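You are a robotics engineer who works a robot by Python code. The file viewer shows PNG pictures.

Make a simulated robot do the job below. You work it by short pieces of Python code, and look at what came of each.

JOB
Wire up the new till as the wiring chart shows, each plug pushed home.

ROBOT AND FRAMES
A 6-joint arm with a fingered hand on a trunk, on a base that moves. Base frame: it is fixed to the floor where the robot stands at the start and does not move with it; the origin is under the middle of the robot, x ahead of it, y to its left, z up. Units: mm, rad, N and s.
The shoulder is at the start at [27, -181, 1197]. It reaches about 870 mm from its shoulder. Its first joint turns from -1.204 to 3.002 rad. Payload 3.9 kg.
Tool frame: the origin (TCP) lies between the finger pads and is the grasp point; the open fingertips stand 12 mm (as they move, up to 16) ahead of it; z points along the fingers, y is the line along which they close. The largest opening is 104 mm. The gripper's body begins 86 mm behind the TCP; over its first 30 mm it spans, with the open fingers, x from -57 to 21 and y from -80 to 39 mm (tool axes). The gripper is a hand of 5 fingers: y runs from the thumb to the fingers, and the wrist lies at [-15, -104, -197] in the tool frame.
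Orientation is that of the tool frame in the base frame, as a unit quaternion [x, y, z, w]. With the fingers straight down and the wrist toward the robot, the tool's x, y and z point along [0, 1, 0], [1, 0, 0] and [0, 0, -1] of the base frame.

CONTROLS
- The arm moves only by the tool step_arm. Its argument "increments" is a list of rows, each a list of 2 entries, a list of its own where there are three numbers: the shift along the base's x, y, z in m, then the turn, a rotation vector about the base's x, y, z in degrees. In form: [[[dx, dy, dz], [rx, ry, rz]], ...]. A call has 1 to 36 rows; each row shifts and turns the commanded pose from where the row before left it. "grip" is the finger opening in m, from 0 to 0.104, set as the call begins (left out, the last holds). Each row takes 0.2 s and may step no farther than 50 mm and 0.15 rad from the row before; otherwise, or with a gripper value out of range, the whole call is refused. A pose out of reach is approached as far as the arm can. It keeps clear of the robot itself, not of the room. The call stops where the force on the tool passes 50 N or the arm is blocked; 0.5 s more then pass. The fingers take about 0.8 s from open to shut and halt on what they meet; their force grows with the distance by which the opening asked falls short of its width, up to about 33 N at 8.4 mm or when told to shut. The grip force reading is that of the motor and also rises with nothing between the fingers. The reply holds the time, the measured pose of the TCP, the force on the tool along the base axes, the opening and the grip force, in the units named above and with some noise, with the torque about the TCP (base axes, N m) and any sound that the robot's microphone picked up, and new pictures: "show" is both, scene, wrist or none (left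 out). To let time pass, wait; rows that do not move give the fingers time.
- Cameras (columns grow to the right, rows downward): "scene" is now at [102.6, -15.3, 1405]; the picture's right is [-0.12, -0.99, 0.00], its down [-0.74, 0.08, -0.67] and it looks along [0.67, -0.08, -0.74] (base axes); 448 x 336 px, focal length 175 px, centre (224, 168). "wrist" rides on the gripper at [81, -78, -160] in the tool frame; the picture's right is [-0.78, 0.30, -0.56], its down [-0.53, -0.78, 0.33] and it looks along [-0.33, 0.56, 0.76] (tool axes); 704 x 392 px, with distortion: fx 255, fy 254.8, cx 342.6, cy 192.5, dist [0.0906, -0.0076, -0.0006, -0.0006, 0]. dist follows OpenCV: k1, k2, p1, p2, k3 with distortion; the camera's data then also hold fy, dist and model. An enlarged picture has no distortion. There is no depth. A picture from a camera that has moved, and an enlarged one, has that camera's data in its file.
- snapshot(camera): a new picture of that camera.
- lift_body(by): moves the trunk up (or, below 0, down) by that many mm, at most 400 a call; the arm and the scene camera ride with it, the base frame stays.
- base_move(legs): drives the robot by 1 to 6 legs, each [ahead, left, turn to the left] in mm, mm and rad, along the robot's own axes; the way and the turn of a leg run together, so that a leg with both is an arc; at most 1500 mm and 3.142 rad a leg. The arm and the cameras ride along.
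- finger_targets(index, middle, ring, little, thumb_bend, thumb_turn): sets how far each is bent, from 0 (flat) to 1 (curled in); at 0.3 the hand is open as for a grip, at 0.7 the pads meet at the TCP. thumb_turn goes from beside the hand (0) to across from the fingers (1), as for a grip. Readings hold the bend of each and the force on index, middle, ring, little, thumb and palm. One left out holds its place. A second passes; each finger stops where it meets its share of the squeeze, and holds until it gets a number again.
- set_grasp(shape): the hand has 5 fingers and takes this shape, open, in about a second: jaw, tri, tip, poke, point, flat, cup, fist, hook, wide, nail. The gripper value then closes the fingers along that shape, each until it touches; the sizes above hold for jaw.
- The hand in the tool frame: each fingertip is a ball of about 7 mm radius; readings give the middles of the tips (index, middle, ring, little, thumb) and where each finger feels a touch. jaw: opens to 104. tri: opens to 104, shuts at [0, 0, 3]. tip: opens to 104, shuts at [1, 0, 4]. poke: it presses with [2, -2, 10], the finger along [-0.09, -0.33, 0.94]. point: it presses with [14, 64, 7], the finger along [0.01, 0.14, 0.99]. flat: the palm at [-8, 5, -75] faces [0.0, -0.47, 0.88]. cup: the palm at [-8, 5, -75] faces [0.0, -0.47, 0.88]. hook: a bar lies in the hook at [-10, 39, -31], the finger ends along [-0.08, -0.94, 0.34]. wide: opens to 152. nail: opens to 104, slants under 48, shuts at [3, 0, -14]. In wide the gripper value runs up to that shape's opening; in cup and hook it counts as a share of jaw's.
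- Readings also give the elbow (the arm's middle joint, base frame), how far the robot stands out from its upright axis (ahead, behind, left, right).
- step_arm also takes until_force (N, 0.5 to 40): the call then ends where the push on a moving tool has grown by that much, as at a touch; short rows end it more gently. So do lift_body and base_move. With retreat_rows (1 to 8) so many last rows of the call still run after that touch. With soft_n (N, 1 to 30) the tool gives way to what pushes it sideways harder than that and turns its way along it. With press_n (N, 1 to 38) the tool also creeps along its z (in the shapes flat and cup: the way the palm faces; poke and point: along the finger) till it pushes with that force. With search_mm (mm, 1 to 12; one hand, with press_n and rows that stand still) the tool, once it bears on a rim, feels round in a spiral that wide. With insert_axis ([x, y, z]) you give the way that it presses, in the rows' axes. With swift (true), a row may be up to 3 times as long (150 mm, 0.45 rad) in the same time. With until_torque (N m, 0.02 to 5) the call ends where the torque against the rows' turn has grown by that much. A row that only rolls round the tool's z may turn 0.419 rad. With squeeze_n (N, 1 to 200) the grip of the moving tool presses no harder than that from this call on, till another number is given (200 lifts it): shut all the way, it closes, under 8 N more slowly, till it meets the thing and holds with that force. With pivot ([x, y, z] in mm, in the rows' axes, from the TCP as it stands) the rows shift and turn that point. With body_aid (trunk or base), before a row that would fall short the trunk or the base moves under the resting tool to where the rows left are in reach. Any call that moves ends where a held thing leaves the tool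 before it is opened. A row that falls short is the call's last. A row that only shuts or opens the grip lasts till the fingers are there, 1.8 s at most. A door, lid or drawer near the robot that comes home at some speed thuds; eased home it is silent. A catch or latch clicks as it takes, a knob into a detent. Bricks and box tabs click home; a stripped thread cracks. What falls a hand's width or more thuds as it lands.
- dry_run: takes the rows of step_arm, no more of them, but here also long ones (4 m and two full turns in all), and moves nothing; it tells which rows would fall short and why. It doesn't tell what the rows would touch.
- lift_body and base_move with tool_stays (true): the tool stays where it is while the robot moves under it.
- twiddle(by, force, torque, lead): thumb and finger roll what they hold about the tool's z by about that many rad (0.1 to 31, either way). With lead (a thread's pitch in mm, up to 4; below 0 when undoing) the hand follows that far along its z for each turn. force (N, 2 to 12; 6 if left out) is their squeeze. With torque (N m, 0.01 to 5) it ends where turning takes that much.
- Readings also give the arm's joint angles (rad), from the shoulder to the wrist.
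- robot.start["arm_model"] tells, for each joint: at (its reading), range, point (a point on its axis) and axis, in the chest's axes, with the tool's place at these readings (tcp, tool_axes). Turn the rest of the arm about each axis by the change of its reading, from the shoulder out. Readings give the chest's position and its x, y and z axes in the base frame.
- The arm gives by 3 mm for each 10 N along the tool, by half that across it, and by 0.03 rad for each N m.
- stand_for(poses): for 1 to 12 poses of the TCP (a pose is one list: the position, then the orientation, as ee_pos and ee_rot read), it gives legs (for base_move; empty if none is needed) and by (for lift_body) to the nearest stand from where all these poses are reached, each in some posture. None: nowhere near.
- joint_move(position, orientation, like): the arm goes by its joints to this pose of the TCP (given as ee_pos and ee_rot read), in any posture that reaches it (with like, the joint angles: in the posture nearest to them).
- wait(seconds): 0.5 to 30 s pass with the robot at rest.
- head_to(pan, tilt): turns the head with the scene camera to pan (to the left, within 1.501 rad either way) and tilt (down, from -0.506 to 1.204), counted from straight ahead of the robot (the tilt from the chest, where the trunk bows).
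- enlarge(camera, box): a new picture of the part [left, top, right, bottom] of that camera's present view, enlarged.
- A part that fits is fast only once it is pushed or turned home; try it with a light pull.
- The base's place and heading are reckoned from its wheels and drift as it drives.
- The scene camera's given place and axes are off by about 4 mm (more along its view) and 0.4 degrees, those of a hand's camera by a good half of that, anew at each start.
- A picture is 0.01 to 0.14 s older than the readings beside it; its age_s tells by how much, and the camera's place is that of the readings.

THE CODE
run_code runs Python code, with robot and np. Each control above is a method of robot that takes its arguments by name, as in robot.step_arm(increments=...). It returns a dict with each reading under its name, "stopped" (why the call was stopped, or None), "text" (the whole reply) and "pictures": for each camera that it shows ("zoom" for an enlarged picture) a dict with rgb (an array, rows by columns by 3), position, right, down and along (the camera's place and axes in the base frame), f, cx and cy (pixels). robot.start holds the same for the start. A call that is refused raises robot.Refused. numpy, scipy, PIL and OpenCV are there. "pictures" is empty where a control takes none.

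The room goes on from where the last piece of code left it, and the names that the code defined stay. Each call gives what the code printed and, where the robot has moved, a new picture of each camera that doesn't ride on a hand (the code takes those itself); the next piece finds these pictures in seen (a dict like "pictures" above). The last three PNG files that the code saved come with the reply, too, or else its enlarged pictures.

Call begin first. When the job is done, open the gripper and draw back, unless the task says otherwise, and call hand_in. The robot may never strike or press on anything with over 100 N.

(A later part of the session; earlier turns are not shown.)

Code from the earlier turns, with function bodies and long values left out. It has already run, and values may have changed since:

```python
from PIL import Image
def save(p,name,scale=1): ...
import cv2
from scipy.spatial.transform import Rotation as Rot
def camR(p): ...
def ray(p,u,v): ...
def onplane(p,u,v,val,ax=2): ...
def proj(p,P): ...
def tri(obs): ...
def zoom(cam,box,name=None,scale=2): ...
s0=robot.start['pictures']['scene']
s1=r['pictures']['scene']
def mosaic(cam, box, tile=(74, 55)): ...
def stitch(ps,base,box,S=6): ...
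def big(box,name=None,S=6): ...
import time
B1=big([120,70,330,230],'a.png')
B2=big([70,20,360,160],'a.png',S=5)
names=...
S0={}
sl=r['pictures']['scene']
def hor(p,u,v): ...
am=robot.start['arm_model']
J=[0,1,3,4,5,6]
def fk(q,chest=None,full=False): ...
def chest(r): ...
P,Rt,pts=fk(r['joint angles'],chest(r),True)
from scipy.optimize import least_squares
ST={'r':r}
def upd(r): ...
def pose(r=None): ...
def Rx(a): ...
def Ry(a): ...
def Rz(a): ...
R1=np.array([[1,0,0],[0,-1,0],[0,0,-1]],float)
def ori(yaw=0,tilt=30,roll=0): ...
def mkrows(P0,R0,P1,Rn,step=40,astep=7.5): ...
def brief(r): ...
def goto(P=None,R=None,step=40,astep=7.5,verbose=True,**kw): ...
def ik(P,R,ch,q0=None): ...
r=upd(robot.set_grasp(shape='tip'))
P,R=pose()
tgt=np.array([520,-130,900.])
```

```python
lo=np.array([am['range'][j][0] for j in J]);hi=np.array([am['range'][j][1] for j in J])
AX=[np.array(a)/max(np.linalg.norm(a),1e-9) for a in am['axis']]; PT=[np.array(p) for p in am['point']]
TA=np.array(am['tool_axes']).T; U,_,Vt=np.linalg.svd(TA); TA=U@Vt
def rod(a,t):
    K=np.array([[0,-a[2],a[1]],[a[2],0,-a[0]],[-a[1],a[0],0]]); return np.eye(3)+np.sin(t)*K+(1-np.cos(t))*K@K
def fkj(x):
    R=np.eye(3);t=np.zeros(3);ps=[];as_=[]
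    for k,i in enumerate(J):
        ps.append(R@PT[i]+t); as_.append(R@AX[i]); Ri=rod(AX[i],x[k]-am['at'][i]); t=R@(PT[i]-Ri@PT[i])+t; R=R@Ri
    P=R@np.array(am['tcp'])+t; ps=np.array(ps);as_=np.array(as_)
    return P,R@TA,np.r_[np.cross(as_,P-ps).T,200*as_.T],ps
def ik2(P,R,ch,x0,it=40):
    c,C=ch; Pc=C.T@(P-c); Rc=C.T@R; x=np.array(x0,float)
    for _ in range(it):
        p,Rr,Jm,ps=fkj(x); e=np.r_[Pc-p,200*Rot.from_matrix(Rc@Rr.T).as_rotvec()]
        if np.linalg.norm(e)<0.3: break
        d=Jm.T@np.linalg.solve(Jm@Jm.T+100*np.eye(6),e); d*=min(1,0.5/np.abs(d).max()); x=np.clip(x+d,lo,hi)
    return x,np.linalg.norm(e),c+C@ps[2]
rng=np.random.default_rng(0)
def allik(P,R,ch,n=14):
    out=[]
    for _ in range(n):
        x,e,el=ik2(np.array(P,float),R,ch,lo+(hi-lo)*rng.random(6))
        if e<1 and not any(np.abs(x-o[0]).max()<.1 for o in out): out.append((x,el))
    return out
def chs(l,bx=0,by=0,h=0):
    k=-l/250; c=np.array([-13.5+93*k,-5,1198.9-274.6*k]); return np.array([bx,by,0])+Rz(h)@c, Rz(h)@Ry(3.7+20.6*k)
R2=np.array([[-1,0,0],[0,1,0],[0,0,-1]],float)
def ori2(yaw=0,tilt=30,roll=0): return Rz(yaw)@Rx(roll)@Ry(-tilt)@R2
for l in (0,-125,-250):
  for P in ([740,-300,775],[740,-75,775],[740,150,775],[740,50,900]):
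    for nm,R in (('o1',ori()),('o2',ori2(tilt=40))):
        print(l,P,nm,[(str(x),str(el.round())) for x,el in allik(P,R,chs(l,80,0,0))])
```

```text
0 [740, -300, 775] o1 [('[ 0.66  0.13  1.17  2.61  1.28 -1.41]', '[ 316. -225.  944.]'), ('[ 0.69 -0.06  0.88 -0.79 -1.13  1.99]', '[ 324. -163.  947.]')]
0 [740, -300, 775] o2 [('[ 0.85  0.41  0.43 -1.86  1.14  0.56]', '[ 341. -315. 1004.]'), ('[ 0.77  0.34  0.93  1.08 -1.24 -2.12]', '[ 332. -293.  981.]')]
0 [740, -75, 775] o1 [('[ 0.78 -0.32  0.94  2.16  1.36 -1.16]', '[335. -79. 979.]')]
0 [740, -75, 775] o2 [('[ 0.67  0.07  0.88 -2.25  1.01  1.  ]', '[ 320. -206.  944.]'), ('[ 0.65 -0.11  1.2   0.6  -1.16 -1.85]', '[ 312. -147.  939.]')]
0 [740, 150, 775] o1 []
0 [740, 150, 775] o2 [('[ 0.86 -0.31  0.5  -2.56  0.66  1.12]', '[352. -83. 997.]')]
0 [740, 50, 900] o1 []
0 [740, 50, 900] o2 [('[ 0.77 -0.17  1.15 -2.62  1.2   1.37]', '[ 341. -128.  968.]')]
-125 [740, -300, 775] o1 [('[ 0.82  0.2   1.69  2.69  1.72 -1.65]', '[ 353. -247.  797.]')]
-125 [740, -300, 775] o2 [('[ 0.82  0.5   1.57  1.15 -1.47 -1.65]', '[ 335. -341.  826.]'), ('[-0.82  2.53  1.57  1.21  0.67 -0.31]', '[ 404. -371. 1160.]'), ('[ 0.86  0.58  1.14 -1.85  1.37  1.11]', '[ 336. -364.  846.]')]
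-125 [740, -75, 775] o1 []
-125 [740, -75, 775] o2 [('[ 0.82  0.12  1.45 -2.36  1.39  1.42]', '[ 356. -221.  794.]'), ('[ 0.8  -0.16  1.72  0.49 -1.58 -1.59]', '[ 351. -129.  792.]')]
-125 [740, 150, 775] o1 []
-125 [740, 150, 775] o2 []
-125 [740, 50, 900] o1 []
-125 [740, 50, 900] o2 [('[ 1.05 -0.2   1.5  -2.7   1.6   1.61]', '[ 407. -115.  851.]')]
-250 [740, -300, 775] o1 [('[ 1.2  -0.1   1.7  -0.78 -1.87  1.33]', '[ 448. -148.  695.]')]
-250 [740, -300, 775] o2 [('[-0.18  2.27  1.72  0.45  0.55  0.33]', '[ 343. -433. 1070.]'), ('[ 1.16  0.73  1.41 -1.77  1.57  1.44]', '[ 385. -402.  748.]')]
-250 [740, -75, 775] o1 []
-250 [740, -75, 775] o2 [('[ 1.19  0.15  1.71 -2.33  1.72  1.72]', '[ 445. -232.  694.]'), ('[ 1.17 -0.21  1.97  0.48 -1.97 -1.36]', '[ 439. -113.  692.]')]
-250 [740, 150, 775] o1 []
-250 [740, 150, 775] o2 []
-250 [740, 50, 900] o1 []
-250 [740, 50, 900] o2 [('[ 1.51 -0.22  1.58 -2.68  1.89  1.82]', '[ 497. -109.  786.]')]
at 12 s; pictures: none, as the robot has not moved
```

```python
keys=[([735,-315,775],ori()),([740,-75,775],ori()),([750,154,775],ori()),([690,-360,753],ori()),([690,-118,753],ori()),([700,160,753],ori()),([735,-300,900],ori()),([750,50,900],ori()),([750,187,900],ori()),([650,-120,850],ori())]
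def marg(x): return np.min(np.r_[x-lo,hi-x])
seeds=[np.array([0.78,0.1,1.1,2.3,1.36,-1.2]),np.array([0.69,0.1,0.9,-0.8,-1.13,2.0])]
res=[]
t=time.time()
for l in (100,0,-80,-160):
  for bx in (0,80,160):
    for by in (-100,40):
      for h in (0,20,40,60,80):
        ch=chs(l,bx,by,h)
        for si,sd in enumerate(seeds):
            ms=[]
            for P,R in keys:
                x,e,el=ik2(np.array(P,float),R,ch,sd,25); ms.append(min(marg(x),x[2]-0.3) if e<1 else -1)
            res.append((sum(m>0.05 for m in ms),round(min(ms),2),l,bx,by,h,si,np.round(ms,2)))
res.sort(key=lambda a:(-a[0],-a[1]))
for a in res[:25]: print(a)
print(time.time()-t)
```

```text
(np.int64(7), -1, 100, 80, 40, 40, 1, array([ 0.48,  0.45, -1.  ,  0.37,  0.43, -1.  ,  0.41,  0.42, -1.  ,  0.36]))
(np.int64(7), -1, 100, 160, -100, 40, 1, array([ 0.44,  0.33, -1.  ,  0.34,  0.35, -1.  ,  0.24,  0.2 , -1.  ,  0.27]))
(np.int64(7), -1, 100, 160, 40, 20, 1, array([ 0.72,  0.31, -1.  ,  0.65,  0.34, -1.  ,  0.55,  0.08, -1.  ,  0.28]))
(np.int64(7), -1, 100, 160, 40, 40, 1, array([ 0.31,  0.46, -1.  ,  0.17,  0.41,  0.02, -1.  ,  0.28,  0.21,  0.3 ]))
(np.int64(7), -1, 0, 80, 40, 20, 1, array([ 0.68,  0.34, -1.  ,  0.73,  0.39, -1.  ,  0.35,  0.12, -1.  ,  0.33]))
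(np.int64(7), -1, 0, 80, 40, 40, 1, array([ 0.14,  0.33,  0.34, -1.  ,  0.32,  0.27, -1.  ,  0.12,  0.19,  0.  ]))
(np.int64(7), -1, -80, 0, 40, 20, 1, array([ 0.58,  0.4 , -1.  ,  0.59,  0.43, -0.06,  0.31,  0.2 , -1.  ,  0.18]))
(np.int64(7), -1, -80, 80, 40, 20, 1, array([ 0.4 ,  0.33, -1.  ,  0.48,  0.34, -1.  ,  0.1 ,  0.08, -1.  ,  0.12]))
(np.int64(6), -1, 100, 160, -100, 20, 0, array([ 0.22,  0.22, -1.  ,  0.14,  0.24, -1.  ,  0.15, -1.  , -1.  ,  0.13]))
(np.int64(6), -1, 100, 160, 40, 0, 0, array([ 0.24,  0.17, -1.  ,  0.13,  0.23, -1.  ,  0.12, -1.  , -1.  ,  0.16]))
(np.int64(6), -1, 0, 0, -100, 40, 1, array([ 0.55,  0.35, -1.  ,  0.55,  0.45, -1.  ,  0.23, -1.  , -1.  ,  0.16]))
(np.int64(6), -1, 0, 0, 40, 20, 1, array([ 0.48,  0.22, -1.  ,  0.68,  0.44, -1.  ,  0.56,  0.02, -1.  ,  0.41]))
(np.int64(6), -1, 0, 0, 40, 40, 1, array([ 0.6 ,  0.51, -1.  ,  0.39,  0.46, -0.08, -1.  ,  0.29, -1.  ,  0.13]))
(np.int64(6), -1, 0, 80, -100, 20, 0, array([ 0.1 ,  0.26, -1.  , -1.  ,  0.28, -1.  ,  0.07,  0.08, -1.  ,  0.18]))
(np.int64(6), -1, 0, 80, -100, 40, 1, array([ 0.37,  0.36, -1.  ,  0.36,  0.33, -1.  ,  0.05,  0.2 , -1.  ,  0.09]))
(np.int64(6), -1, 0, 80, 40, 20, 0, array([-1.  ,  0.35, -1.  , -1.  ,  0.26,  0.09, -1.  ,  0.21,  0.09,  0.08]))
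(np.int64(6), -1, 0, 160, -100, 40, 1, array([ 0.26,  0.27, -1.  ,  0.19,  0.29, -0.04, -1.  ,  0.09,  0.01,  0.12]))
(np.int64(6), -1, 0, 160, 40, 20, 1, array([ 0.56,  0.26, -1.  ,  0.65,  0.31, -1.  ,  0.2 , -1.  , -1.  ,  0.22]))
(np.int64(6), -1, -80, 0, -100, 20, 1, array([ 0.48,  0.18, -1.  ,  0.45,  0.18, -1.  ,  0.25, -1.  , -1.  ,  0.11]))
(np.int64(6), -1, -80, 0, 40, 40, 1, array([-1.  ,  0.23,  0.35, -1.  ,  0.18,  0.28, -1.  ,  0.08,  0.18, -1.  ]))
(np.int64(6), -1, -160, 0, -100, 20, 1, array([ 0.24,  0.14, -1.  ,  0.19,  0.14, -1.  ,  0.06, -0.18, -1.  ,  0.07]))
(np.int64(6), -1, -160, 0, 40, 20, 1, array([ 0.32,  0.26,  0.05,  0.35,  0.21, -1.  ,  0.1 ,  0.13, -0.09, -1.  ]))
(np.int64(5), -1, 100, 0, -100, 60, 1, array([ 0.3 , -1.  , -1.  ,  0.16,  0.24, -1.  ,  0.08, -1.  , -1.  ,  0.24]))
(np.int64(5), -1, 100, 0, 40, 60, 1, array([ 0.3 ,  0.33, -1.  ,  0.16,  0.23, -1.  , -1.  ,  0.39, -1.  ,  0.05]))
(np.int64(5), -1, 100, 80, -100, 40, 1, array([ 0.49, -1.  , -1.  ,  0.42,  0.31, -1.  ,  0.37, -1.  , -1.  ,  0.36]))
21.483603715896606
at 12 s; pictures: none, as the robot has not moved
```

```python
r=upd(robot.lift_body(by=170)); print(r['text'])
r=upd(robot.head_to(pan=-0.45,tilt=0.55))
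P,R=pose()
Rt=Rz(-20)@R
tgt=np.array([520,-260,1050.])
print(robot.dry_run(increments=mkrows(P,R,tgt,Rt,50,8))['text'])
```

```text
time_s: 14.2
ee_pos: [281.8, -466.9, 1240.4]
ee_rot: [0.706, 0.708, -0.002, 0.0]
wrist_force: [-0.3, -0.6, 0.9]
wrist_torque: [0.03, 0.01, 0.02]
finger_gap: 98.3
gripper_force: 0.0
shape: tip
bend: [0.31, 0.93, 0.95, 0.96, 0.3, 0.97]
finger forces: [0.0, 0.0, 0.1, 0.0, 0.0, 0.1]
fingertips: [[0.2, 57.3, 1.9], [-9.4, -3.7, -47.5], [-25.2, -6.9, -54.4], [-37.0, -7.8, -60.5], [-0.4, -60.3, 2.4]]
joint angles: [1.119, 1.915, 0.0, 1.932, 2.0, -1.763, 0.34]
elbow: [-30.3, -494.0, 1200.0]
trunk travel left (down, up): [-222.0, 235.0]
robot x, y, heading: [1.2, -2.5, -0.004]
stands out: [348.0, 284.0, 284.0, 571.0]
chest position: [8.5, -3.2, 1119.1]
chest axes: [[0.9896, 0.0006, -0.1437], [0.0, 1.0, 0.0042], [0.1437, -0.0041, 0.9896]]
head pan, tilt: [0.6, 0.45]
would fall short: row 6, 7, 8 (row 6: joint 2 at its end (1 is at the shoulder); short by 8.0 mm and 0.0 rad; the last pose is in reach with the trunk moved by 100.0 mm; with body_aid the robot looks for a place from which the rows are in reach)
fingertips at the last pose, as now bent (base frame): [[575.0, -278.0, 1050.0], [513.0, -266.0, 1099.0], [505.0, -280.0, 1107.0], [500.0, -291.0, 1113.0], [464.0, -238.0, 1050.0]]
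at 16 s; pictures: scene
```

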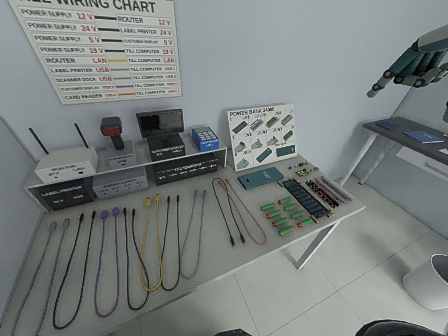

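```python
def lookat(P):
    r=ST['r']; c,C=chest(r); h=r['robot x, y, heading'][2]
    s=robot.snapshot(camera='scene')['pictures']['scene']
    d=C.T@(np.array(P)-s['position'])
    pan=np.arctan2(d[1],d[0]); tilt=np.arctan2(-d[2],np.hypot(d[0],d[1]))
    return upd(robot.head_to(pan=float(np.clip(pan,-1.5,1.5)),tilt=float(np.clip(tilt,-.5,1.2))))
def zat(cam,P,half=37,name=None,scale=2):
    s=robot.snapshot(camera=cam)['pictures'][cam]; H,W=s['rgb'].shape[:2]
    u,v=proj(s,P)[0]; hw=half; hh=half*H/W
    u=np.clip(u,hw,W-hw); v=np.clip(v,hh,H-hh)
    return zoom(cam,[round(u-hw),round(v-hh),round(u+hw),round(v+hh)],name,scale)
def grid(p,axes,name,rngs=((-100,100),(-140,20)),st=20,scale=2,off=0):
    P,R=pose(); im=cv2.resize(p['rgb'],None,fx=scale,fy=scale,interpolation=cv2.INTER_CUBIC)
    for a in range(rngs[0][0],rngs[0][1]+1,st):
        for b in range(rngs[1][0],rngs[1][1]+1,st):
            v=np.zeros(3)+off; v[axes[0]]=a; v[axes[1]]=b
            u=(proj(p,P+R@v)[0]*scale).astype(int); cv2.circle(im,tuple(map(int,u)),3 if (a==0 or b==0) else 2,(255,0,0) if (a==0 or b==0) else (255,255,0),-1)
    Image.fromarray(im).save(name)
r=upd(robot.step_arm(increments=[[[0,0,0],[0,0,0]]]*5,grip=0.016)); print(r['text'])
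P,R=pose(); lookat(P+[0,0,50])
z=zat('scene',P+[0,0,60],55); grid(z,(1,2),'a.png')
goto(P+[60,40,0],Rz(-70)@R)
P,R=pose(); lookat(P+[0,0,50])
z=zat('scene',P+[0,0,60],55); grid(z,(0,2),'b.png'); print(R,R.T@(P-z['position']))
```

```text
time_s: 19.3
ee_pos: [280.2, -465.7, 1243.6]
ee_rot: [0.706, 0.708, -0.001, 0.001]
wrist_force: [-0.1, 0.2, 0.0]
mean force: [0.07, 0.22, 0.21]
wrist_torque: [-0.01, -0.02, -0.02]
finger_gap: 17.4
gripper_force: 0.1
shape: tip
bend: [0.64, 0.93, 0.95, 0.96, 0.64, 1.0]
finger forces: [0.0, 0.0, 0.0, 0.0, 0.0, 0.0]
fingertips: [[0.1, 13.3, 4.1], [-9.4, -3.7, -47.5], [-25.2, -6.9, -54.4], [-37.0, -7.8, -60.5], [-0.3, -16.0, 2.5]]
joint angles: [1.089, 1.96, 0.0, 1.925, 2.03, -1.724, 0.325]
elbow: [-37.4, -486.7, 1207.7]
joints allow a turn about the tool's z of: [1.745, -1.222]
trunk travel left (down, up): [-222.0, 235.0]
robot x, y, heading: [1.2, -2.5, -0.004]
stands out: [322.0, 284.0, 284.0, 566.0]
chest position: [7.6, -4.0, 1117.4]
chest axes: [[0.9897, 0.0005, -0.1431], [0.0, 1.0, 0.0037], [0.1431, -0.0036, 0.9897]]
head pan, tilt: [-0.45, 0.552]
pos [331.2, -431.5, 1243.8] F [-0.2, 1.1, -0.6] T [-0.01, 0.01, -0.03] gap 17.4 ff [0.1, 0.0, 0.0, 0.1, 0.0, 0.0] | out of reach, approached as far as the arm can: row 9 (row 9: joint 2 at its end (1 is at the shoulder); short by 4.0 mm and 0.052 rad) ; joints allow a turn about the tool's z of: [0.0, -1.92] err [-9.  -5.8  0.2] 9.97
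[[ 0.86  0.5   0.  ]
 [ 0.5  -0.86  0.  ]
 [ 0.    0.   -1.  ]] [  4.56 408.51 131.84]
at 25 s; pictures: scene, a.png, b.png
```

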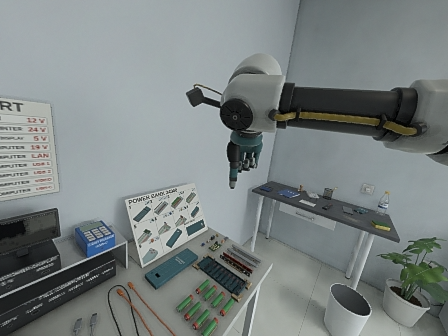

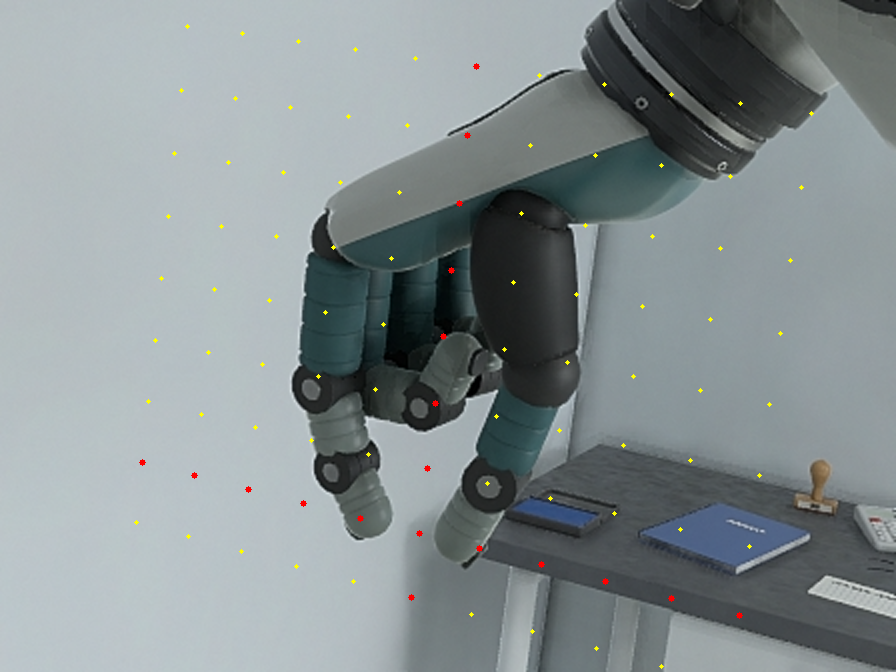

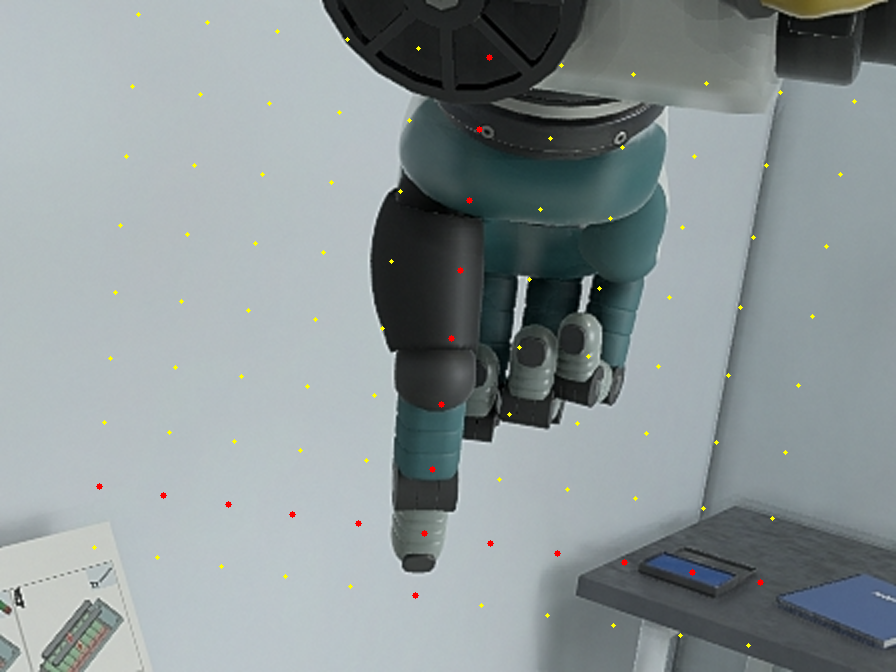

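```python
O2=ori2(tilt=40)
keys=[([745,-315,775],O2),([750,-75,775],O2),([760,154,775],O2),([760,299,775],O2),([690,-360,753],O2),([690,-118,753],O2),([705,285,753],O2),([745,-300,900],O2),([760,50,900],O2),([760,257,900],O2),([650,-120,850],O2),([650,250,850],O2),([650,-330,850],O2)]
seeds=[np.array([0.7,0.1,0.9,-2.2,1.0,1.0]),np.array([0.7,0.1,1.1,0.8,-1.2,-1.9])]
res=[]
for l in (0,-50,-100):
  for bx in (0,60,120):
    for by in (-40,40):
      for h in (0,15,30):
        ch=chs(l,bx,by,h)
        for si,sd in enumerate(seeds):
            ms=[];ez=[]
            for P,R in keys:
                x,e,el=ik2(np.array(P,float),R,ch,sd,25); ms.append(min(marg(x),x[2]-0.3) if e<1 else -1); ez.append(el[2])
            res.append((int(sum(m>0.05 for m in ms)),round(float(min(ms)),2),l,bx,by,h,si,round(min(ez)),np.round(ms,2)))
res.sort(key=lambda a:(-a[0],-a[1]))
for a in res[:20]: print(a)
print(robot.stand_for(poses=[list(map(float,P))+list(map(float,Rot.from_matrix(R).as_quat())) for P,R in keys[:12]])['text'])
```

```text
(11, -1.0, -50, 0, -40, 30, 1, 889, array([ 0.92,  0.94,  0.41, -1.  ,  0.47,  0.79,  0.16,  0.83,  0.64,  0.25,  0.46,  0.08, -1.  ]))
(11, -1.0, -50, 0, 40, 30, 1, 878, array([ 0.55,  1.04,  0.56,  0.31,  0.53,  0.83,  0.26,  0.64,  0.69,  0.37, -1.  ,  0.21, -1.  ]))
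(11, -1.0, -100, 0, 40, 15, 0, 850, array([ 0.16,  0.77,  0.34, -0.22,  0.33,  0.92,  0.06,  0.42,  0.49,  0.12,  0.83, -1.  ,  0.85]))
(10, -1.0, 0, 60, 40, 15, 0, 926, array([-0.08,  0.64,  0.41, -1.  ,  0.1 ,  0.85,  0.18,  0.5 ,  0.51,  0.12,  0.96, -1.  ,  0.84]))
(10, -1.0, 0, 60, 40, 30, 0, 904, array([ 0.27,  0.83,  0.55,  0.3 ,  0.36,  1.  ,  0.2 , -1.  ,  0.74,  0.21, -1.  ,  0.09, -1.  ]))
(10, -1.0, 0, 60, 40, 30, 1, 915, array([ 0.71,  0.95,  0.5 ,  0.25,  0.34,  0.79,  0.2 , -1.  ,  0.77,  0.3 , -1.  ,  0.11, -1.  ]))
(10, -1.0, -50, 0, -40, 30, 0, 900, array([ 0.45,  0.79,  0.41, -1.  ,  0.63,  1.02,  0.15,  0.73,  0.53,  0.13,  0.86, -1.  , -1.  ]))
(10, -1.0, -50, 0, 40, 15, 1, 875, array([ 0.17,  0.71,  0.26, -1.  ,  0.52,  0.85,  0.02,  0.59,  0.45,  0.09,  0.65, -1.  ,  0.98]))
(10, -1.0, -50, 0, 40, 30, 0, 878, array([-0.01,  0.74,  0.56,  0.17,  0.18,  0.95,  0.23,  0.46,  0.74,  0.25, -1.  ,  0.16, -1.  ]))
(10, -1.0, -50, 60, 40, 15, 0, 872, array([ 0.38,  0.87,  0.33,  0.14,  0.48,  1.04,  0.03,  0.67,  0.49,  0.05,  0.81, -1.  , -1.  ]))
(10, -1.0, -100, 0, 40, 15, 1, 826, array([ 0.69,  0.71,  0.24,  0.04,  0.79,  0.79, -1.  ,  0.53,  0.46,  0.06,  0.52, -1.  ,  0.71]))
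(9, -1.0, 0, 0, -40, 30, 1, 929, array([ 0.63,  0.85,  0.27, -1.  ,  0.76,  0.97, -1.  ,  1.03,  0.62, -1.  ,  0.61,  0.12, -1.  ]))
(9, -1.0, 0, 0, 40, 30, 0, 932, array([-1.  ,  0.48,  0.29, -1.  , -1.  ,  0.72,  0.18,  0.25,  0.75,  0.31,  1.02,  0.18, -1.  ]))
(9, -1.0, 0, 0, 40, 30, 1, 932, array([-1.  ,  0.93,  0.54, -1.  , -1.  ,  1.04,  0.28,  0.75,  0.82,  0.37,  0.64,  0.24, -1.  ]))
(9, -1.0, 0, 60, -40, 15, 0, 913, array([ 0.37,  0.67,  0.05, -1.  ,  0.51,  0.78, -1.  ,  0.74,  0.33, -1.  ,  0.76, -1.  ,  1.04]))
(9, -1.0, 0, 60, -40, 15, 1, 892, array([ 0.86,  0.51,  0.11, -1.  ,  0.98,  0.61, -1.  ,  0.78,  0.24, -1.  ,  0.57, -1.  ,  0.74]))
(9, -1.0, 0, 60, -40, 30, 0, 926, array([ 0.6 ,  0.87,  0.39, -1.  ,  0.73,  1.06,  0.11, -1.  ,  0.51,  0.07,  0.77, -1.  , -1.  ]))
(9, -1.0, 0, 60, -40, 30, 1, 919, array([ 0.97,  0.88,  0.35, -1.  ,  0.36,  0.76,  0.11, -1.  ,  0.58,  0.18,  0.41, -1.  , -1.  ]))
(9, -1.0, 0, 60, 40, 15, 1, 911, array([ 0.53,  0.7 ,  0.22, -1.  ,  0.64,  0.83, -1.  ,  0.77,  0.42,  0.03,  0.57, -1.  ,  0.85]))
(9, -1.0, 0, 120, -40, 15, 0, 901, array([ 0.74,  0.68,  0.18, -1.  ,  0.81,  0.8 , -1.  ,  0.97,  0.28, -1.  ,  0.67, -1.  ,  0.61]))
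legs: [[0.0, 75.0, 0.0], [0.0, 0.0, 0.262]]
by: -100.0
at 25 s; pictures: scene
```

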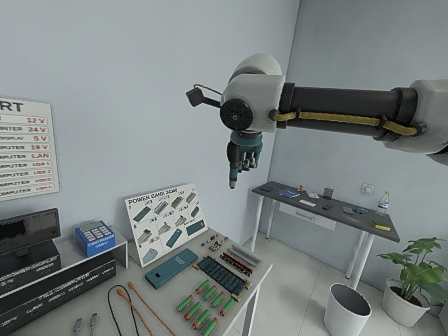

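```python
keys=[([745,-315,775],O2),([750,-75,775],O2),([760,154,775],O2),([760,299,775],O2),([690,-360,753],O2),([690,-118,753],O2),([705,285,753],O2),([745,-300,900],O2),([760,50,900],O2),([760,257,900],O2),([680,-120,830],O2),([700,250,800],O2),([690,-330,830],O2)]
def track(P,R,ch,x,P0):
    for k in (0.25,.5,.75,1): x,e,el=ik2(P0+(np.array(P,float)-P0)*k,R,ch,x,20)
    return x,e,el
res=[]
for l in (-40,-80):
  for bx in (-30,0,30):
    for by in (0,30):
      for h in (20,26,32):
        ch=chs(l,bx,by,h)
        for si,sd in enumerate(seeds):
            ms=[];ez=[]; P0=np.array([740,0,800.]); x0,e,_=ik2(P0,O2,ch,sd)
            for P,R in keys:
                x,e,el=track(P,R,ch,x0,P0); ms.append(min(marg(x),x[2]-0.3) if e<1 else -1); ez.append(el[2])
            res.append((int(sum(m>0.05 for m in ms)),round(float(min(ms)),2),l,bx,by,h,si,round(min(ez)),np.round(ms,2),x0))
res.sort(key=lambda a:(-a[0],-a[1]))
for a in res[:14]: print(a)
```

```text
(13, 0.06, -80, 0, 30, 20, 1, 858, array([0.7 , 0.81, 0.33, 0.08, 0.81, 0.81, 0.06, 0.68, 0.55, 0.15, 0.65, 0.08, 0.9 ]), array([ 0.75,  0.28,  1.53,  0.7 , -1.29, -1.42]))
(12, 0.04, -80, 30, 30, 20, 0, 860, array([0.43, 0.92, 0.35, 0.13, 0.55, 1.09, 0.04, 0.66, 0.55, 0.09, 0.94, 0.06, 0.84]), array([ 0.68,  0.49,  1.35, -2.15,  1.13,  1.53]))
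(12, -1.0, -40, -30, 0, 32, 1, 925, array([ 0.43,  1.  ,  0.54, -1.  ,  0.58,  0.96,  0.29,  0.84,  0.75,  0.38,  0.75,  0.32,  0.21]), array([ 0.61,  0.49,  1.39,  0.82, -1.05, -1.38]))
(12, -1.0, -40, 0, 0, 20, 1, 881, array([ 0.58,  0.74,  0.29, -1.  ,  0.75,  0.88,  0.05,  0.73,  0.48,  0.13,  0.76,  0.07,  1.  ]), array([ 0.73,  0.17,  1.35,  0.63, -1.17, -1.51]))
(12, -1.0, -40, 0, 0, 26, 0, 919, array([ 0.15,  0.68,  0.41, -1.  ,  0.33,  0.91,  0.21,  0.53,  0.57,  0.18,  1.1 ,  0.15,  0.69]), array([ 0.65,  0.5 ,  1.11, -2.11,  0.97,  1.41]))
(12, -1.0, -40, 0, 0, 26, 1, 900, array([ 0.68,  0.91,  0.4 , -1.  ,  0.78,  0.89,  0.15,  0.93,  0.63,  0.23,  0.69,  0.17,  0.6 ]), array([ 0.63,  0.33,  1.46,  0.71, -1.13, -1.41]))
(12, -1.0, -40, 0, 30, 20, 1, 891, array([ 0.38,  0.81,  0.34, -1.  ,  0.58,  0.96,  0.09,  0.7 ,  0.55,  0.16,  0.78,  0.11,  0.95]), array([ 0.7 ,  0.25,  1.37,  0.7 , -1.17, -1.52]))
(12, -1.0, -40, 0, 30, 26, 1, 911, array([ 0.51,  0.97,  0.45, -1.  ,  0.62,  0.9 ,  0.19,  0.88,  0.68,  0.27,  0.7 ,  0.21,  0.56]), array([ 0.59,  0.41,  1.48,  0.79, -1.12, -1.41]))
(12, -1.0, -40, 30, 0, 20, 0, 899, array([ 0.34,  0.77,  0.37, -1.  ,  0.47,  0.99,  0.1 ,  0.65,  0.47,  0.09,  1.01,  0.06,  0.78]), array([ 0.65,  0.37,  1.2 , -2.22,  1.03,  1.43]))
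(12, -1.0, -40, 30, 30, 20, 0, 908, array([ 0.18,  0.75,  0.42, -1.  ,  0.32,  0.96,  0.13,  0.55,  0.55,  0.13,  1.05,  0.11,  0.68]), array([ 0.63,  0.44,  1.2 , -2.14,  1.03,  1.4 ]))
(12, -1.0, -40, 30, 30, 26, 0, 896, array([ 0.28,  0.82,  0.47,  0.19,  0.41,  1.02,  0.15,  0.63,  0.64,  0.17,  1.  ,  0.15, -1.  ]), array([ 0.52,  0.59,  1.27, -2.03,  0.97,  1.47]))
(12, -1.0, -40, 30, 30, 26, 1, 898, array([ 0.77,  0.97,  0.43,  0.2 ,  0.57,  0.77,  0.14,  0.74,  0.64,  0.23,  0.58,  0.17, -1.  ]), array([ 0.49,  0.42,  1.63,  0.77, -1.13, -1.34]))
(12, -1.0, -80, -30, 0, 20, 1, 850, array([ 0.56,  0.77,  0.31, -1.  ,  0.76,  0.86,  0.07,  0.61,  0.5 ,  0.13,  0.74,  0.09,  0.89]), array([ 0.87,  0.2 ,  1.34,  0.64, -1.24, -1.48]))
(12, -1.0, -80, -30, 0, 26, 0, 892, array([ 0.11,  0.68,  0.44, -1.  ,  0.32,  0.93,  0.17,  0.42,  0.56,  0.19,  1.03,  0.15,  0.64]), array([ 0.8 ,  0.53,  1.1 , -2.12,  1.06,  1.45]))
at 25 s; pictures: none, as the robot has not moved
```

```python
P,R=pose()
goto([300,-450,1244],Rz(50)@R)
r=upd(robot.base_move(legs=[[10,15,0],[0,0,0.454]])); print(r['text'])
tgt=np.array([660,-100,900.])
x,e,el=ik2(tgt,O2,chest(r),seeds[1]); print(x,e,el)
like=[x[0],x[1],0,x[2],x[3],x[4],x[5]]
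P,R=pose()
tgt=np.array([660,-170,1000.])
print(robot.dry_run(increments=mkrows(P,R,tgt,O2,40,7))['text'])
```

```text
pos [300.8, -449.8, 1243.1] F [0.2, -0.5, -0.8] T [-0.02, 0.0, -0.03] gap 17.4 ff [0.0, 0.1, 0.0, 0.0, 0.0, 0.0] | joints allow a turn about the tool's z of: [1.222, -1.222] err [ 0.8  0.2 -0.9] 0.18
time_s: 28.9
ee_pos: [473.0, -263.8, 1244.5]
ee_rot: [0.607, 0.795, 0.001, -0.001]
wrist_force: [0.0, -0.8, 0.0]
wrist_torque: [0.02, 0.04, 0.02]
finger_gap: 17.4
gripper_force: 0.1
shape: tip
bend: [0.64, 0.93, 0.95, 0.96, 0.64, 1.0]
finger forces: [0.1, 0.0, 0.0, 0.1, 0.0, 0.0]
fingertips: [[0.1, 13.3, 4.1], [-9.4, -3.7, -47.5], [-25.2, -6.9, -54.4], [-37.0, -7.8, -60.5], [-0.3, -16.0, 2.5]]
joint angles: [0.962, 2.094, 0.0, 1.993, 2.023, -1.569, 0.504]
elbow: [164.3, -430.7, 1249.8]
trunk travel left (down, up): [-223.0, 234.0]
robot x, y, heading: [11.3, 14.9, 0.437]
stands out: [343.0, 301.0, 284.0, 550.0]
chest position: [20.9, 14.2, 1117.2]
chest axes: [[0.894, 0.4245, -0.1431], [-0.4284, 0.9036, 0.004], [0.131, 0.0578, 0.9897]]
head pan, tilt: [-0.946, 0.14]
[ 0.2   1.2   2.1   1.19 -0.89 -0.85] 0.05471464864368875 [ 298.13 -391.13  994.77]
would fall short: row 2, 3, 4, 5, 6, 7, 8, 9, 10, 11, 12 (row 2: the arm can't take that pose from this posture; short by 15.0 mm and 0.07 rad; the last pose is in reach with the trunk moved by 100.0 mm; with body_aid the robot looks for a place from which the rows are in reach)
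fingertips at the last pose, as now bent (base frame): [[664.0, -156.0, 996.0], [638.0, -174.0, 1041.0], [646.0, -177.0, 1057.0], [651.0, -178.0, 1070.0], [664.0, -186.0, 997.0]]
at 29 s; pictures: scene
```

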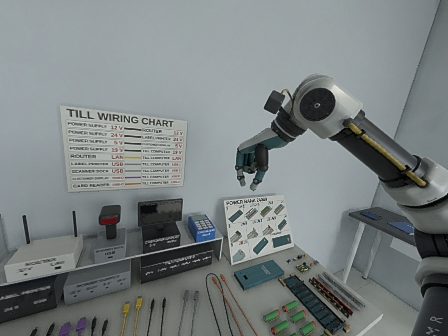

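```python
tgt=np.array([660,-100,920.])
x,e,el=ik2(tgt,O2,chest(ST['r']),seeds[1]); print(x,e,el)
x0=np.array(ST['r']['joint angles'])[J]
c,C=chest(ST['r'])
for k in np.linspace(0,1,9):
    p,Rr,_,ps=fkj(x0+(x-x0)*k); print(c+C@p,c+C@ps[4],c+C@ps[2])
```

```text
[ 0.23  1.25  2.11  1.23 -0.9  -0.82] 0.11598416454451836 [ 302.29 -395.09 1010.68]
[ 473.46 -257.79 1245.65] [ 376.72 -300.22 1442.9 ] [ 165.16 -430.   1247.35]
[ 517.3  -241.72 1213.6 ] [ 420.92 -286.71 1410.46] [ 202.17 -429.96 1232.67]
[ 556.42 -223.56 1176.82] [ 459.48 -272.94 1372.34] [ 235.18 -428.08 1211.98]
[ 589.96 -203.7  1136.28] [ 491.68 -259.33 1329.44] [ 263.15 -424.72 1185.96]
[ 617.29 -182.66 1093.15] [ 516.96 -246.24 1282.77] [ 285.15 -420.19 1155.44]
[ 637.98 -161.05 1048.69] [ 534.97 -234.   1233.44] [ 300.47 -414.76 1121.45]
[ 651.87 -139.57 1004.2 ] [ 545.53 -222.84 1182.59] [ 308.58 -408.68 1085.16]
[ 659.08 -118.98  960.94] [ 548.68 -212.94 1131.37] [ 309.21 -402.09 1047.81]
[ 659.94 -100.05  920.03] [ 544.61 -204.41 1080.87] [ 302.29 -395.09 1010.68]
at 29 s; pictures: none, as the robot has not moved
```

```python
def jm(P,R,x=None):
    kw={}
    if x is not None: kw['like']=[float(v) for v in (x[0],x[1],0,x[2],x[3],x[4],x[5])]
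    r=upd(robot.joint_move(position=[float(v) for v in P],orientation=[float(v) for v in Rot.from_matrix(R).as_quat()],**kw)); print(brief(r),r['joint angles'],r['elbow'],r['chest position']); return r
def snap(cam,name=None,scale=1):
    p=robot.snapshot(camera=cam)['pictures'][cam]
    if name: save(p,name,scale)
    return p
r=jm(tgt,O2,x)
lookat([650,0,780])
w=snap('wrist','a.png',2)
```

```text
pos [659.3, -100.9, 920.0] F [0.4, 0.7, 0.3] T [0.03, -0.02, 0.03] gap 17.4 ff [0.1, 0.0, 0.1, 0.1, 0.0, 0.0] [0.246, 1.234, 0.0, 2.119, 1.218, -0.922, -0.815] [303.7, -393.2, 1003.0] [22.4, 14.9, 1117.0]
at 33 s; pictures: scene, a.png
```

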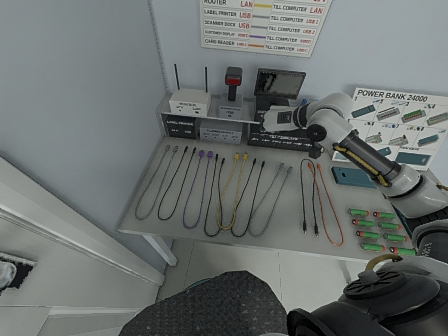

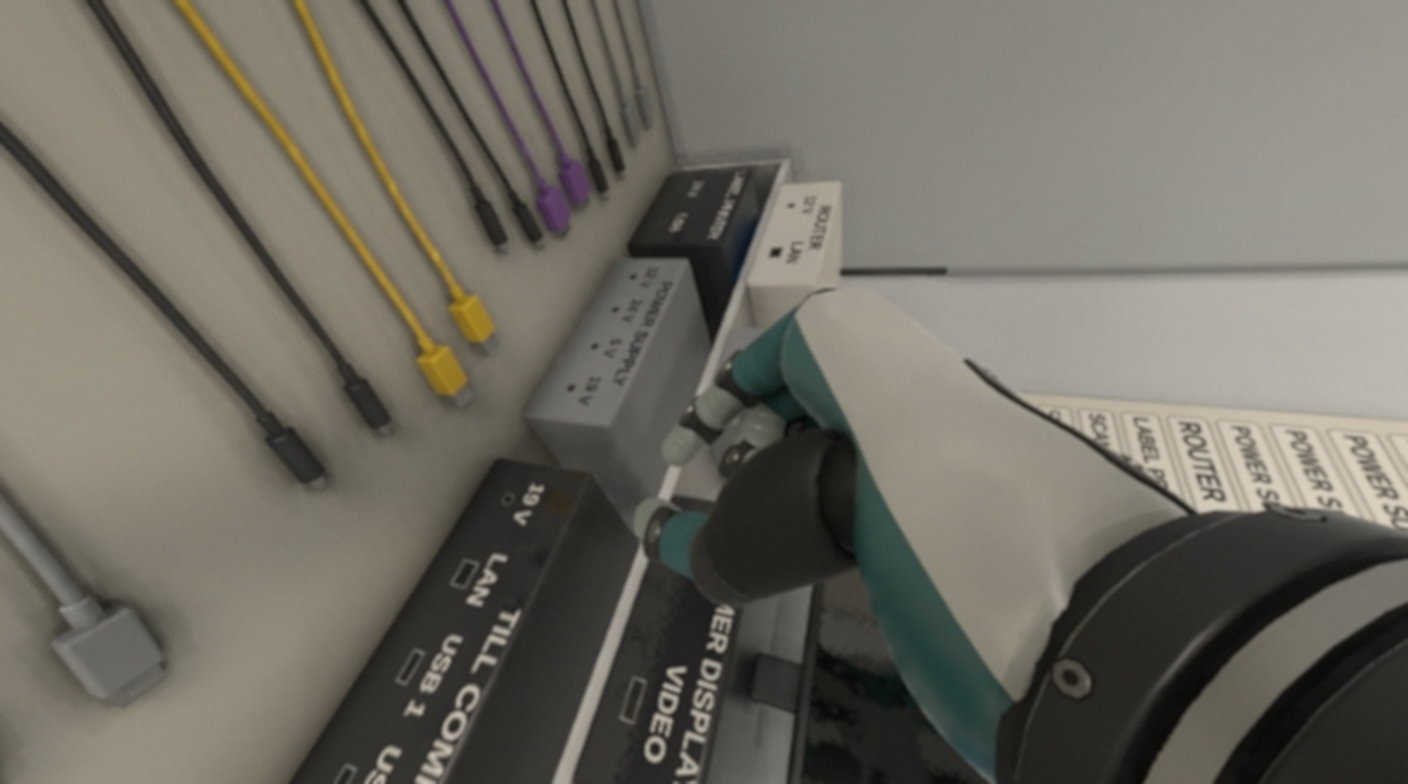

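```python
CAL={'wrist':np.zeros(6),'scene':np.zeros(6)}
def corr(p,c):
    Rc=camR(p); R_=Rc@Rot.from_rotvec(np.array(c[3:])).as_matrix()
    q=dict(p); q['position']=np.array(p['position'])+Rc@c[:3]; q['right'],q['down'],q['along']=R_.T; return q
def rect(p,O,ex,ey,size,res=10):
    W,H=int(size[0]*res),int(size[1]*res)
    a=(np.arange(W)-(W-1)/2)/res; b=(np.arange(H)-(H-1)/2)/res
    A,B=np.meshgrid(a,b); P=np.array(O)+A[...,None]*np.array(ex)+B[...,None]*np.array(ey)
    uv=proj(p,P.reshape(-1,3)).reshape(H,W,2).astype(np.float32)-PIXOFF
    return cv2.remap(p['rgb'],uv[...,0],uv[...,1],cv2.INTER_CUBIC)
PIXOFF=0.0
def wz(P,half=60,base=None):
    s=base or snap('wrist'); H,W=s['rgb'].shape[:2]
    u,v=proj(s,P)[0]; hw=half; hh=half*H/W
    if not(10<u<W-10 and 10<v<H-10) or (np.array(P)-s['position'])@s['along']<20: return None
    u=np.clip(u,hw,W-hw); v=np.clip(v,hh,H-hh)
    return zoom('wrist',[round(u-hw),round(v-hh),round(u+hw),round(v+hh)])
def montage(ims,cols,name,labels=None):
    h=max(i.shape[0] for i in ims);w=max(i.shape[1] for i in ims); rows=(len(ims)+cols-1)//cols
    M=np.zeros((rows*(h+2),cols*(w+2),3),np.uint8)
    for k,i in enumerate(ims):
        i=np.ascontiguousarray(i).copy()
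        if labels: cv2.putText(i,str(labels[k]),(2,12),0,0.45,(255,255,0),1)
        M[(k//cols)*(h+2):(k//cols)*(h+2)+i.shape[0],(k%cols)*(w+2):(k%cols)*(w+2)+i.shape[1]]=i
    Image.fromarray(M).save(name)
OBS=[]
def collect(maxd=420):
    robot.wait(seconds=0.5); s=snap('wrist'); got=[]
    for n in names:
        if np.linalg.norm(S0[n]-s['position'])>maxd: continue
        u,v=proj(s,S0[n])[0]
        if u>345 and v>140 and v>140+(u-420)*0.6: continue
        z=wz(S0[n],60,s)
        if z is not None: OBS.append((n,z)); got.append(n)
    return got
print(collect())
def face(p,O,size=(40,40),res=5): return rect(p,O,[0,-1,0],[0,0,-1],size,res)
montage([face(z,S0[n]) for n,z in OBS],5,'a.png',[n for n,z in OBS])
save(OBS[-3][1],'b.png'); print({k:(v.shape if k=='rgb' else v) for k,v in OBS[-3][1].items()})
```

```text
['DVID', 'S19', 'T19', 'TLAN', 'TUSB1']
{'position': array([ 494.6, -179.2,  991.6]), 'right': array([0.24, 0.29, 0.93]), 'down': array([ 0.62, -0.78,  0.09]), 'along': array([ 0.75,  0.56, -0.36]), 'f': 1494.6, 'cx': 801.4, 'cy': -129.0, 'age_s': 0.085, 'rgb': (390, 704, 3)}
at 33 s; pictures: scene, a.png, b.png
```

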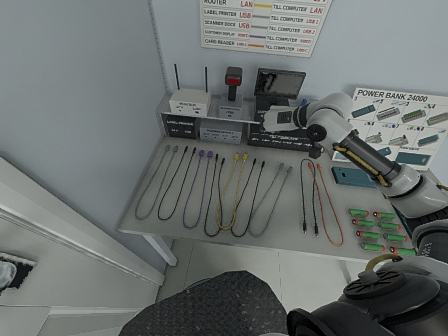

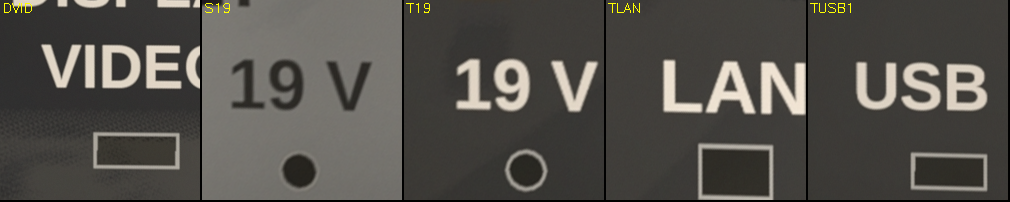

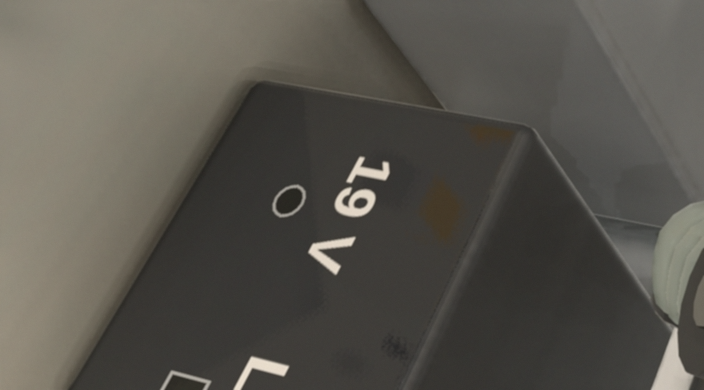

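```python
def dry(P,R,step=40):
    P0,R0=pose(); t=robot.dry_run(increments=mkrows(P0,R0,P,R,step,7.5)[:36])['text'].split('\n')[0]; return t
def sgo(P,R,**kw):
    t=dry(P,R)
    if 'short' in t and 'would fall short' in t:
        print('SKIP',P,t); return None
    return goto(P,R,**kw)
print(dry([680,-250,850],O2))
for P,R in [([690,-200,840],O2),([690,-330,850],ori2(0,35)),([680,-370,900],ori2(-15,40)),([690,-260,960],ori2(0,40)),([660,-180,880],ori2(-25,40)),([690,-50,840],ori2(0,30)),([690,-60,980],ori2(0,40))]:
    if sgo(P,R): print(collect(), ST['r']['joint angles'],ST['r']['chest position'])
```

```text
would fall short: row 1, 2, 3, 4, 5 (row 1: the arm can't take that pose from this posture; short by 13.0 mm and 0.0 rad; the last pose is in reach with the trunk moved by 50.0 mm; with body_aid the robot looks for a place from which the rows are in reach)
SKIP [690, -200, 840] would fall short: row 2, 3 (row 2: the arm can't take that pose from this posture; short by 23.0 mm and 0.0 rad; another posture of the arm reaches the last pose; with body_aid the robot looks for a place from which the rows are in reach)
SKIP [690, -330, 850] would fall short: row 1, 2, 3, 4, 5, 6, 7 (row 1: the arm can't take that pose from this posture; short by 13.0 mm and 0.0 rad; the last pose is in reach with the trunk moved by 50.0 mm; with body_aid the robot looks for a place from which the rows are in reach)
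SKIP [680, -370, 900] would fall short: row 1, 2, 3, 4, 5, 6, 7 (row 1: the arm can't take that pose from this posture; short by 24.0 mm and 0.017 rad; the last pose is in reach with the trunk moved by 150.0 mm; with body_aid the robot looks for a place from which the rows are in reach)
SKIP [690, -260, 960] would fall short: row 1, 2, 3, 4, 5 (row 1: the arm can't take that pose from this posture; short by 17.0 mm and 0.0 rad; the last pose is in reach with the trunk moved by 100.0 mm; with body_aid the robot looks for a place from which the rows are in reach)
SKIP [660, -180, 880] would fall short: row 2, 3, 4 (row 2: the arm can't take that pose from this posture; short by 24.0 mm and 0.105 rad; the last pose is in reach with the trunk moved by 50.0 mm; with body_aid the robot looks for a place from which the rows are in reach)
pos [688.7, -47.9, 839.0] F [-1.0, -0.3, -0.2] T [0.02, -0.01, -0.02] gap 17.4 ff [0.0, 0.1, 0.1, 0.0, 0.1, 0.0] | joints allow a turn about the tool's z of: [3.491, -0.698] err [-1.3  2.1 -1. ] 0.29
['RLAN', 'S19', 'T19', 'TLAN'] [0.555, 0.618, 0.0, 1.834, 0.965, -1.417, -1.063] [21.9, 15.9, 1115.7]
pos [693.8, -61.5, 980.3] F [0.0, 0.3, 0.1] T [-0.03, 0.03, 0.02] gap 17.4 ff [0.0, 0.0, 0.1, 0.1, 0.1, 0.1] | joints allow a turn about the tool's z of: [3.316, -0.524] err [ 3.8 -1.5  0.3] 0.5
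['SUSB', 'D5', 'DVID', 'S19', 'T19', 'TLAN', 'TUSB1'] [0.735, 0.761, 0.0, 1.977, 1.042, -1.513, -0.948] [22.1, 16.1, 1115.6]
at 37 s; pictures: scene, 114_zoom.png, 115_zoom.png, 116_zoom.png
```

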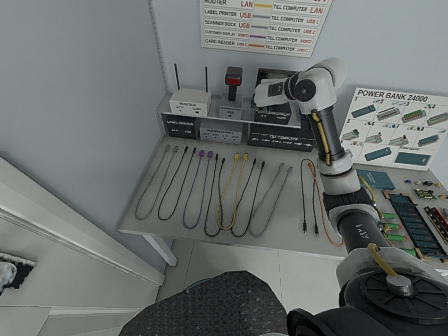

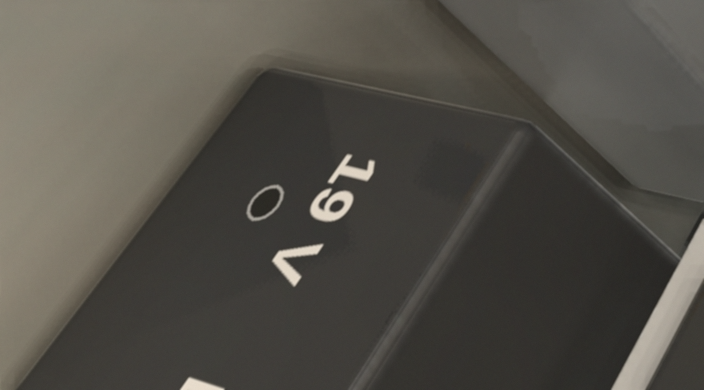

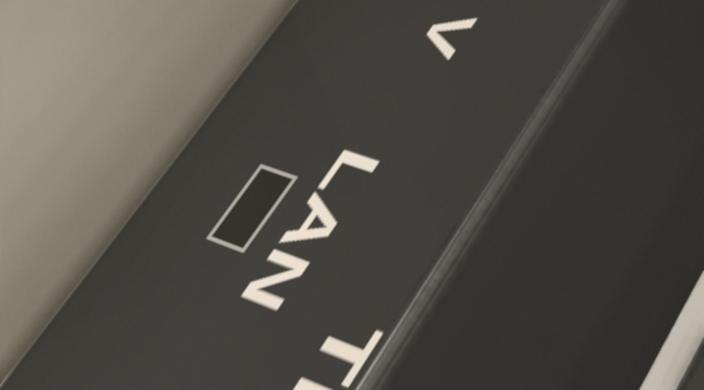

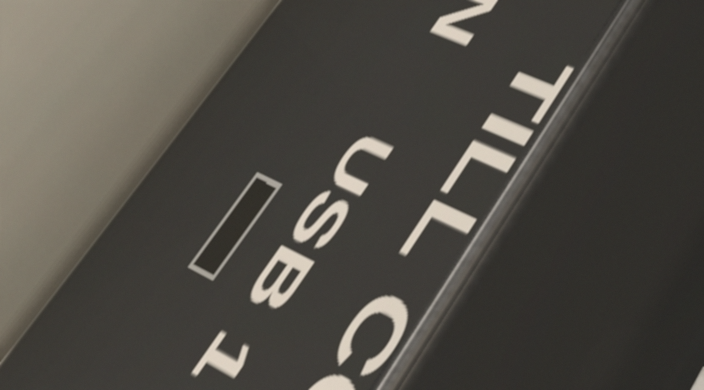

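```python
def qual(x):
    s=np.linalg.svd(fkj(x)[2],compute_uv=False)[-1]; return s
def wmap(ch,R,xs,ys,z):
    P0=np.array([750,50,800.]); x0,e,_=ik2(P0,R,ch,seeds[1]); out=[]
    for X in xs:
        row=[]
        for Y in ys:
            x,e,el=track([X,Y,z],R,ch,x0,P0)
            row.append('  .' if e>1 or marg(x)<0.03 else '%3d'%qual(x))
        out.append(''.join(row))
    return out
ys=list(range(300,-401,-50))
print('    '+''.join('%3d'%(y/10) for y in ys))
print('now',chest(ST['r']),chs(-80,11,15,25))
for st in [(-80,11,15,25),(-20,11,15,25),(-80,-50,15,25),(-80,11,15,10),(-80,11,15,0),(-30,11,15,10)]:
    print(st)
    a=wmap(chs(*st),O2,[780,740,700,660,620],ys,770); b=wmap(chs(*st),O2,[780,740,700,660,620],ys,890)
    for X,u,v in zip([780,740,700,660,620],a,b): print(X,u,' |',v)
```

```text
30 25 20 15 10  5  0 -5-10-15-20-25-30-35-40
now (array([  22.1,   16.1, 1115.6]), array([[ 0.89, -0.43,  0.13],
       [ 0.42,  0.9 ,  0.06],
       [-0.15,  0.  ,  0.99]])) (array([  27.85,   17.34, 1111.03]), array([[ 0.89, -0.42,  0.16],
       [ 0.42,  0.91,  0.08],
       [-0.18,  0.  ,  0.98]]))
(-80, 11, 15, 25)
780  13 66 87 94 95 93 90 85 79 71 63 53 40 17  .  |  58 84 99106106103 97 89 78 68 57 48 40 31  .
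740  73 92 98 99 98 95 91 85 79 71 63 54 46 37 20  |  89106107105100 94 87 79 68 55 41 28 22 23 23
700  86 96 99 99 96 92 86 79 71 60 47 32 26 28 28  | 103105102 97 90 83 76 66 52 27  .  .  .  .  .
660   . 97 98 96 91 85 79 71 62 44  7  .  .  .  .  |   .  . 95 88 80 72 63 52 24  .  .  .  .  .  .
620   .  . 95 91 85 78 70 62 48  5  .  .  .  .  .  |   .  .  . 78 69 60 51 35  .  .  .  .  .  .  .
(-20, 11, 15, 25)
780   .  . 22 56 69 73 72 70 65 58 48 31  .  .  .  |   . 50 77 90 95 96 93 89 81 72 62 52 39 15  .
740   . 51 78 85 87 86 83 79 73 67 61 53 41 14  .  |  62 89102103102 99 95 90 84 74 62 52 44 36 21
700  58 79 88 92 92 90 86 80 73 66 59 56 52 41 19  |  88100103102 99 94 88 81 73 62 46 31 23 23 26
660  72 84 91 94 94 91 86 79 70 60 48 42 44 42 35  |   .100101 97 92 86 79 71 60 39  .  .  .  .  .
620   . 87 93 95 93 89 83 76 67 52 33 18 21 24 29  |   .  . 96 90 84 76 68 59 41  .  .  .  .  .  .
(-80, -50, 15, 25)
780   .  .  . 35 54 62 63 61 55 45 30  .  .  .  .  |   .  . 43 64 74 78 78 74 67 58 47 32  .  .  .
740   . 35 68 82 87 88 86 81 75 67 57 45 27  .  .  |  26 66 85 96101101 96 88 79 69 59 49 38 19  .
700  52 84 95 98 98 95 91 86 80 73 64 55 45 32  .  |  75 96108107104 99 93 85 75 63 52 42 36 31 21
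660  82 94 99100 98 94 89 83 75 67 58 48 40 36 28  |  98107105101 95 89 82 73 61 45 23  .  .  . 15
620  88 96 99 98 94 89 83 76 67 54 31 13 10 13 22  |   .103 99 93 85 78 70 60 42  .  .  .  .  .  .
(-80, 11, 15, 10)
780   .  .  0 53 71 80 82 82 78 71 61 46 19  .  .  |   .  . 54 75 87 93 95 94 90 83 73 61 46 16  .
740   .  .  . 92 98100 99 97 94 89 81 70 57 38  .  |   .  .  .100105106105104103 97 87 76 65 51 29
700   .  .  .  .102102100 98 95 92 88 80 70 58 40  |   .  .  .  .102 99 97 94 92 90 85 76 67 59 48
660   .  .  .  .100 98 95 92 89 86 83 81 72 62 52  |   .  .  .  .  . 89 85 82 80 77 72 65 57 51 46
620   .  .  .  .  . 91 87 83 80 77 73 68 62 55 49  |   .  .  .  .  . 77 72 69 67 64 56 45 32 25 25
(-80, 11, 15, 0)
780   .  .  .  .  7 41 52 56 54 47 32  .  .  .  .  |   .  .  .  .  . 67 73 75 73 68 58 43 11  .  .
740   .  .  .  .  . 85 89 89 87 81 73 60 41  .  .  |   .  .  .  .  . 95 99100 98 94 85 75 60 39  .
700   .  .  .  .  .  .102102100 97 92 83 70 53 22  |   .  .  .  .  .  .102102103104102 91 79 65 46
660   .  .  .  .  .  .100 99 98 98 97 93 84 71 55  |   .  .  .  .  .  . 93 92 92 93 94 93 85 75 62
620   .  .  .  .  .  . 93 92 91 90 90 91 89 78 66  |   .  .  .  .  .  .  . 79 79 80 82 82 78 72 65
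(-30, 11, 15, 10)
780   .  .  .  .  . 33 45 48 45 35 11  .  .  .  .  |   .  .  . 46 65 75 79 79 76 69 59 44 15  .  .
740   .  .  . 54 73 81 83 81 78 71 62 49 25  .  .  |   .  .  . 87 97101101100 97 90 81 70 56 37  .
700   .  .  . 90 95 96 96 94 90 85 79 70 58 39  .  |   .  .  .  .105104102100 99 97 92 81 69 57 41
660   .  .  .  . 98 99 97 95 92 88 83 77 69 58 41  |   .  .  .  .100 98 95 92 90 87 84 78 69 60 51
620   .  .  .  . 98 97 95 92 88 84 80 75 71 64 54  |   .  .  .  .  . 88 84 81 79 76 71 64 56 49 45
at 37 s; pictures: none, as the robot has not moved
```

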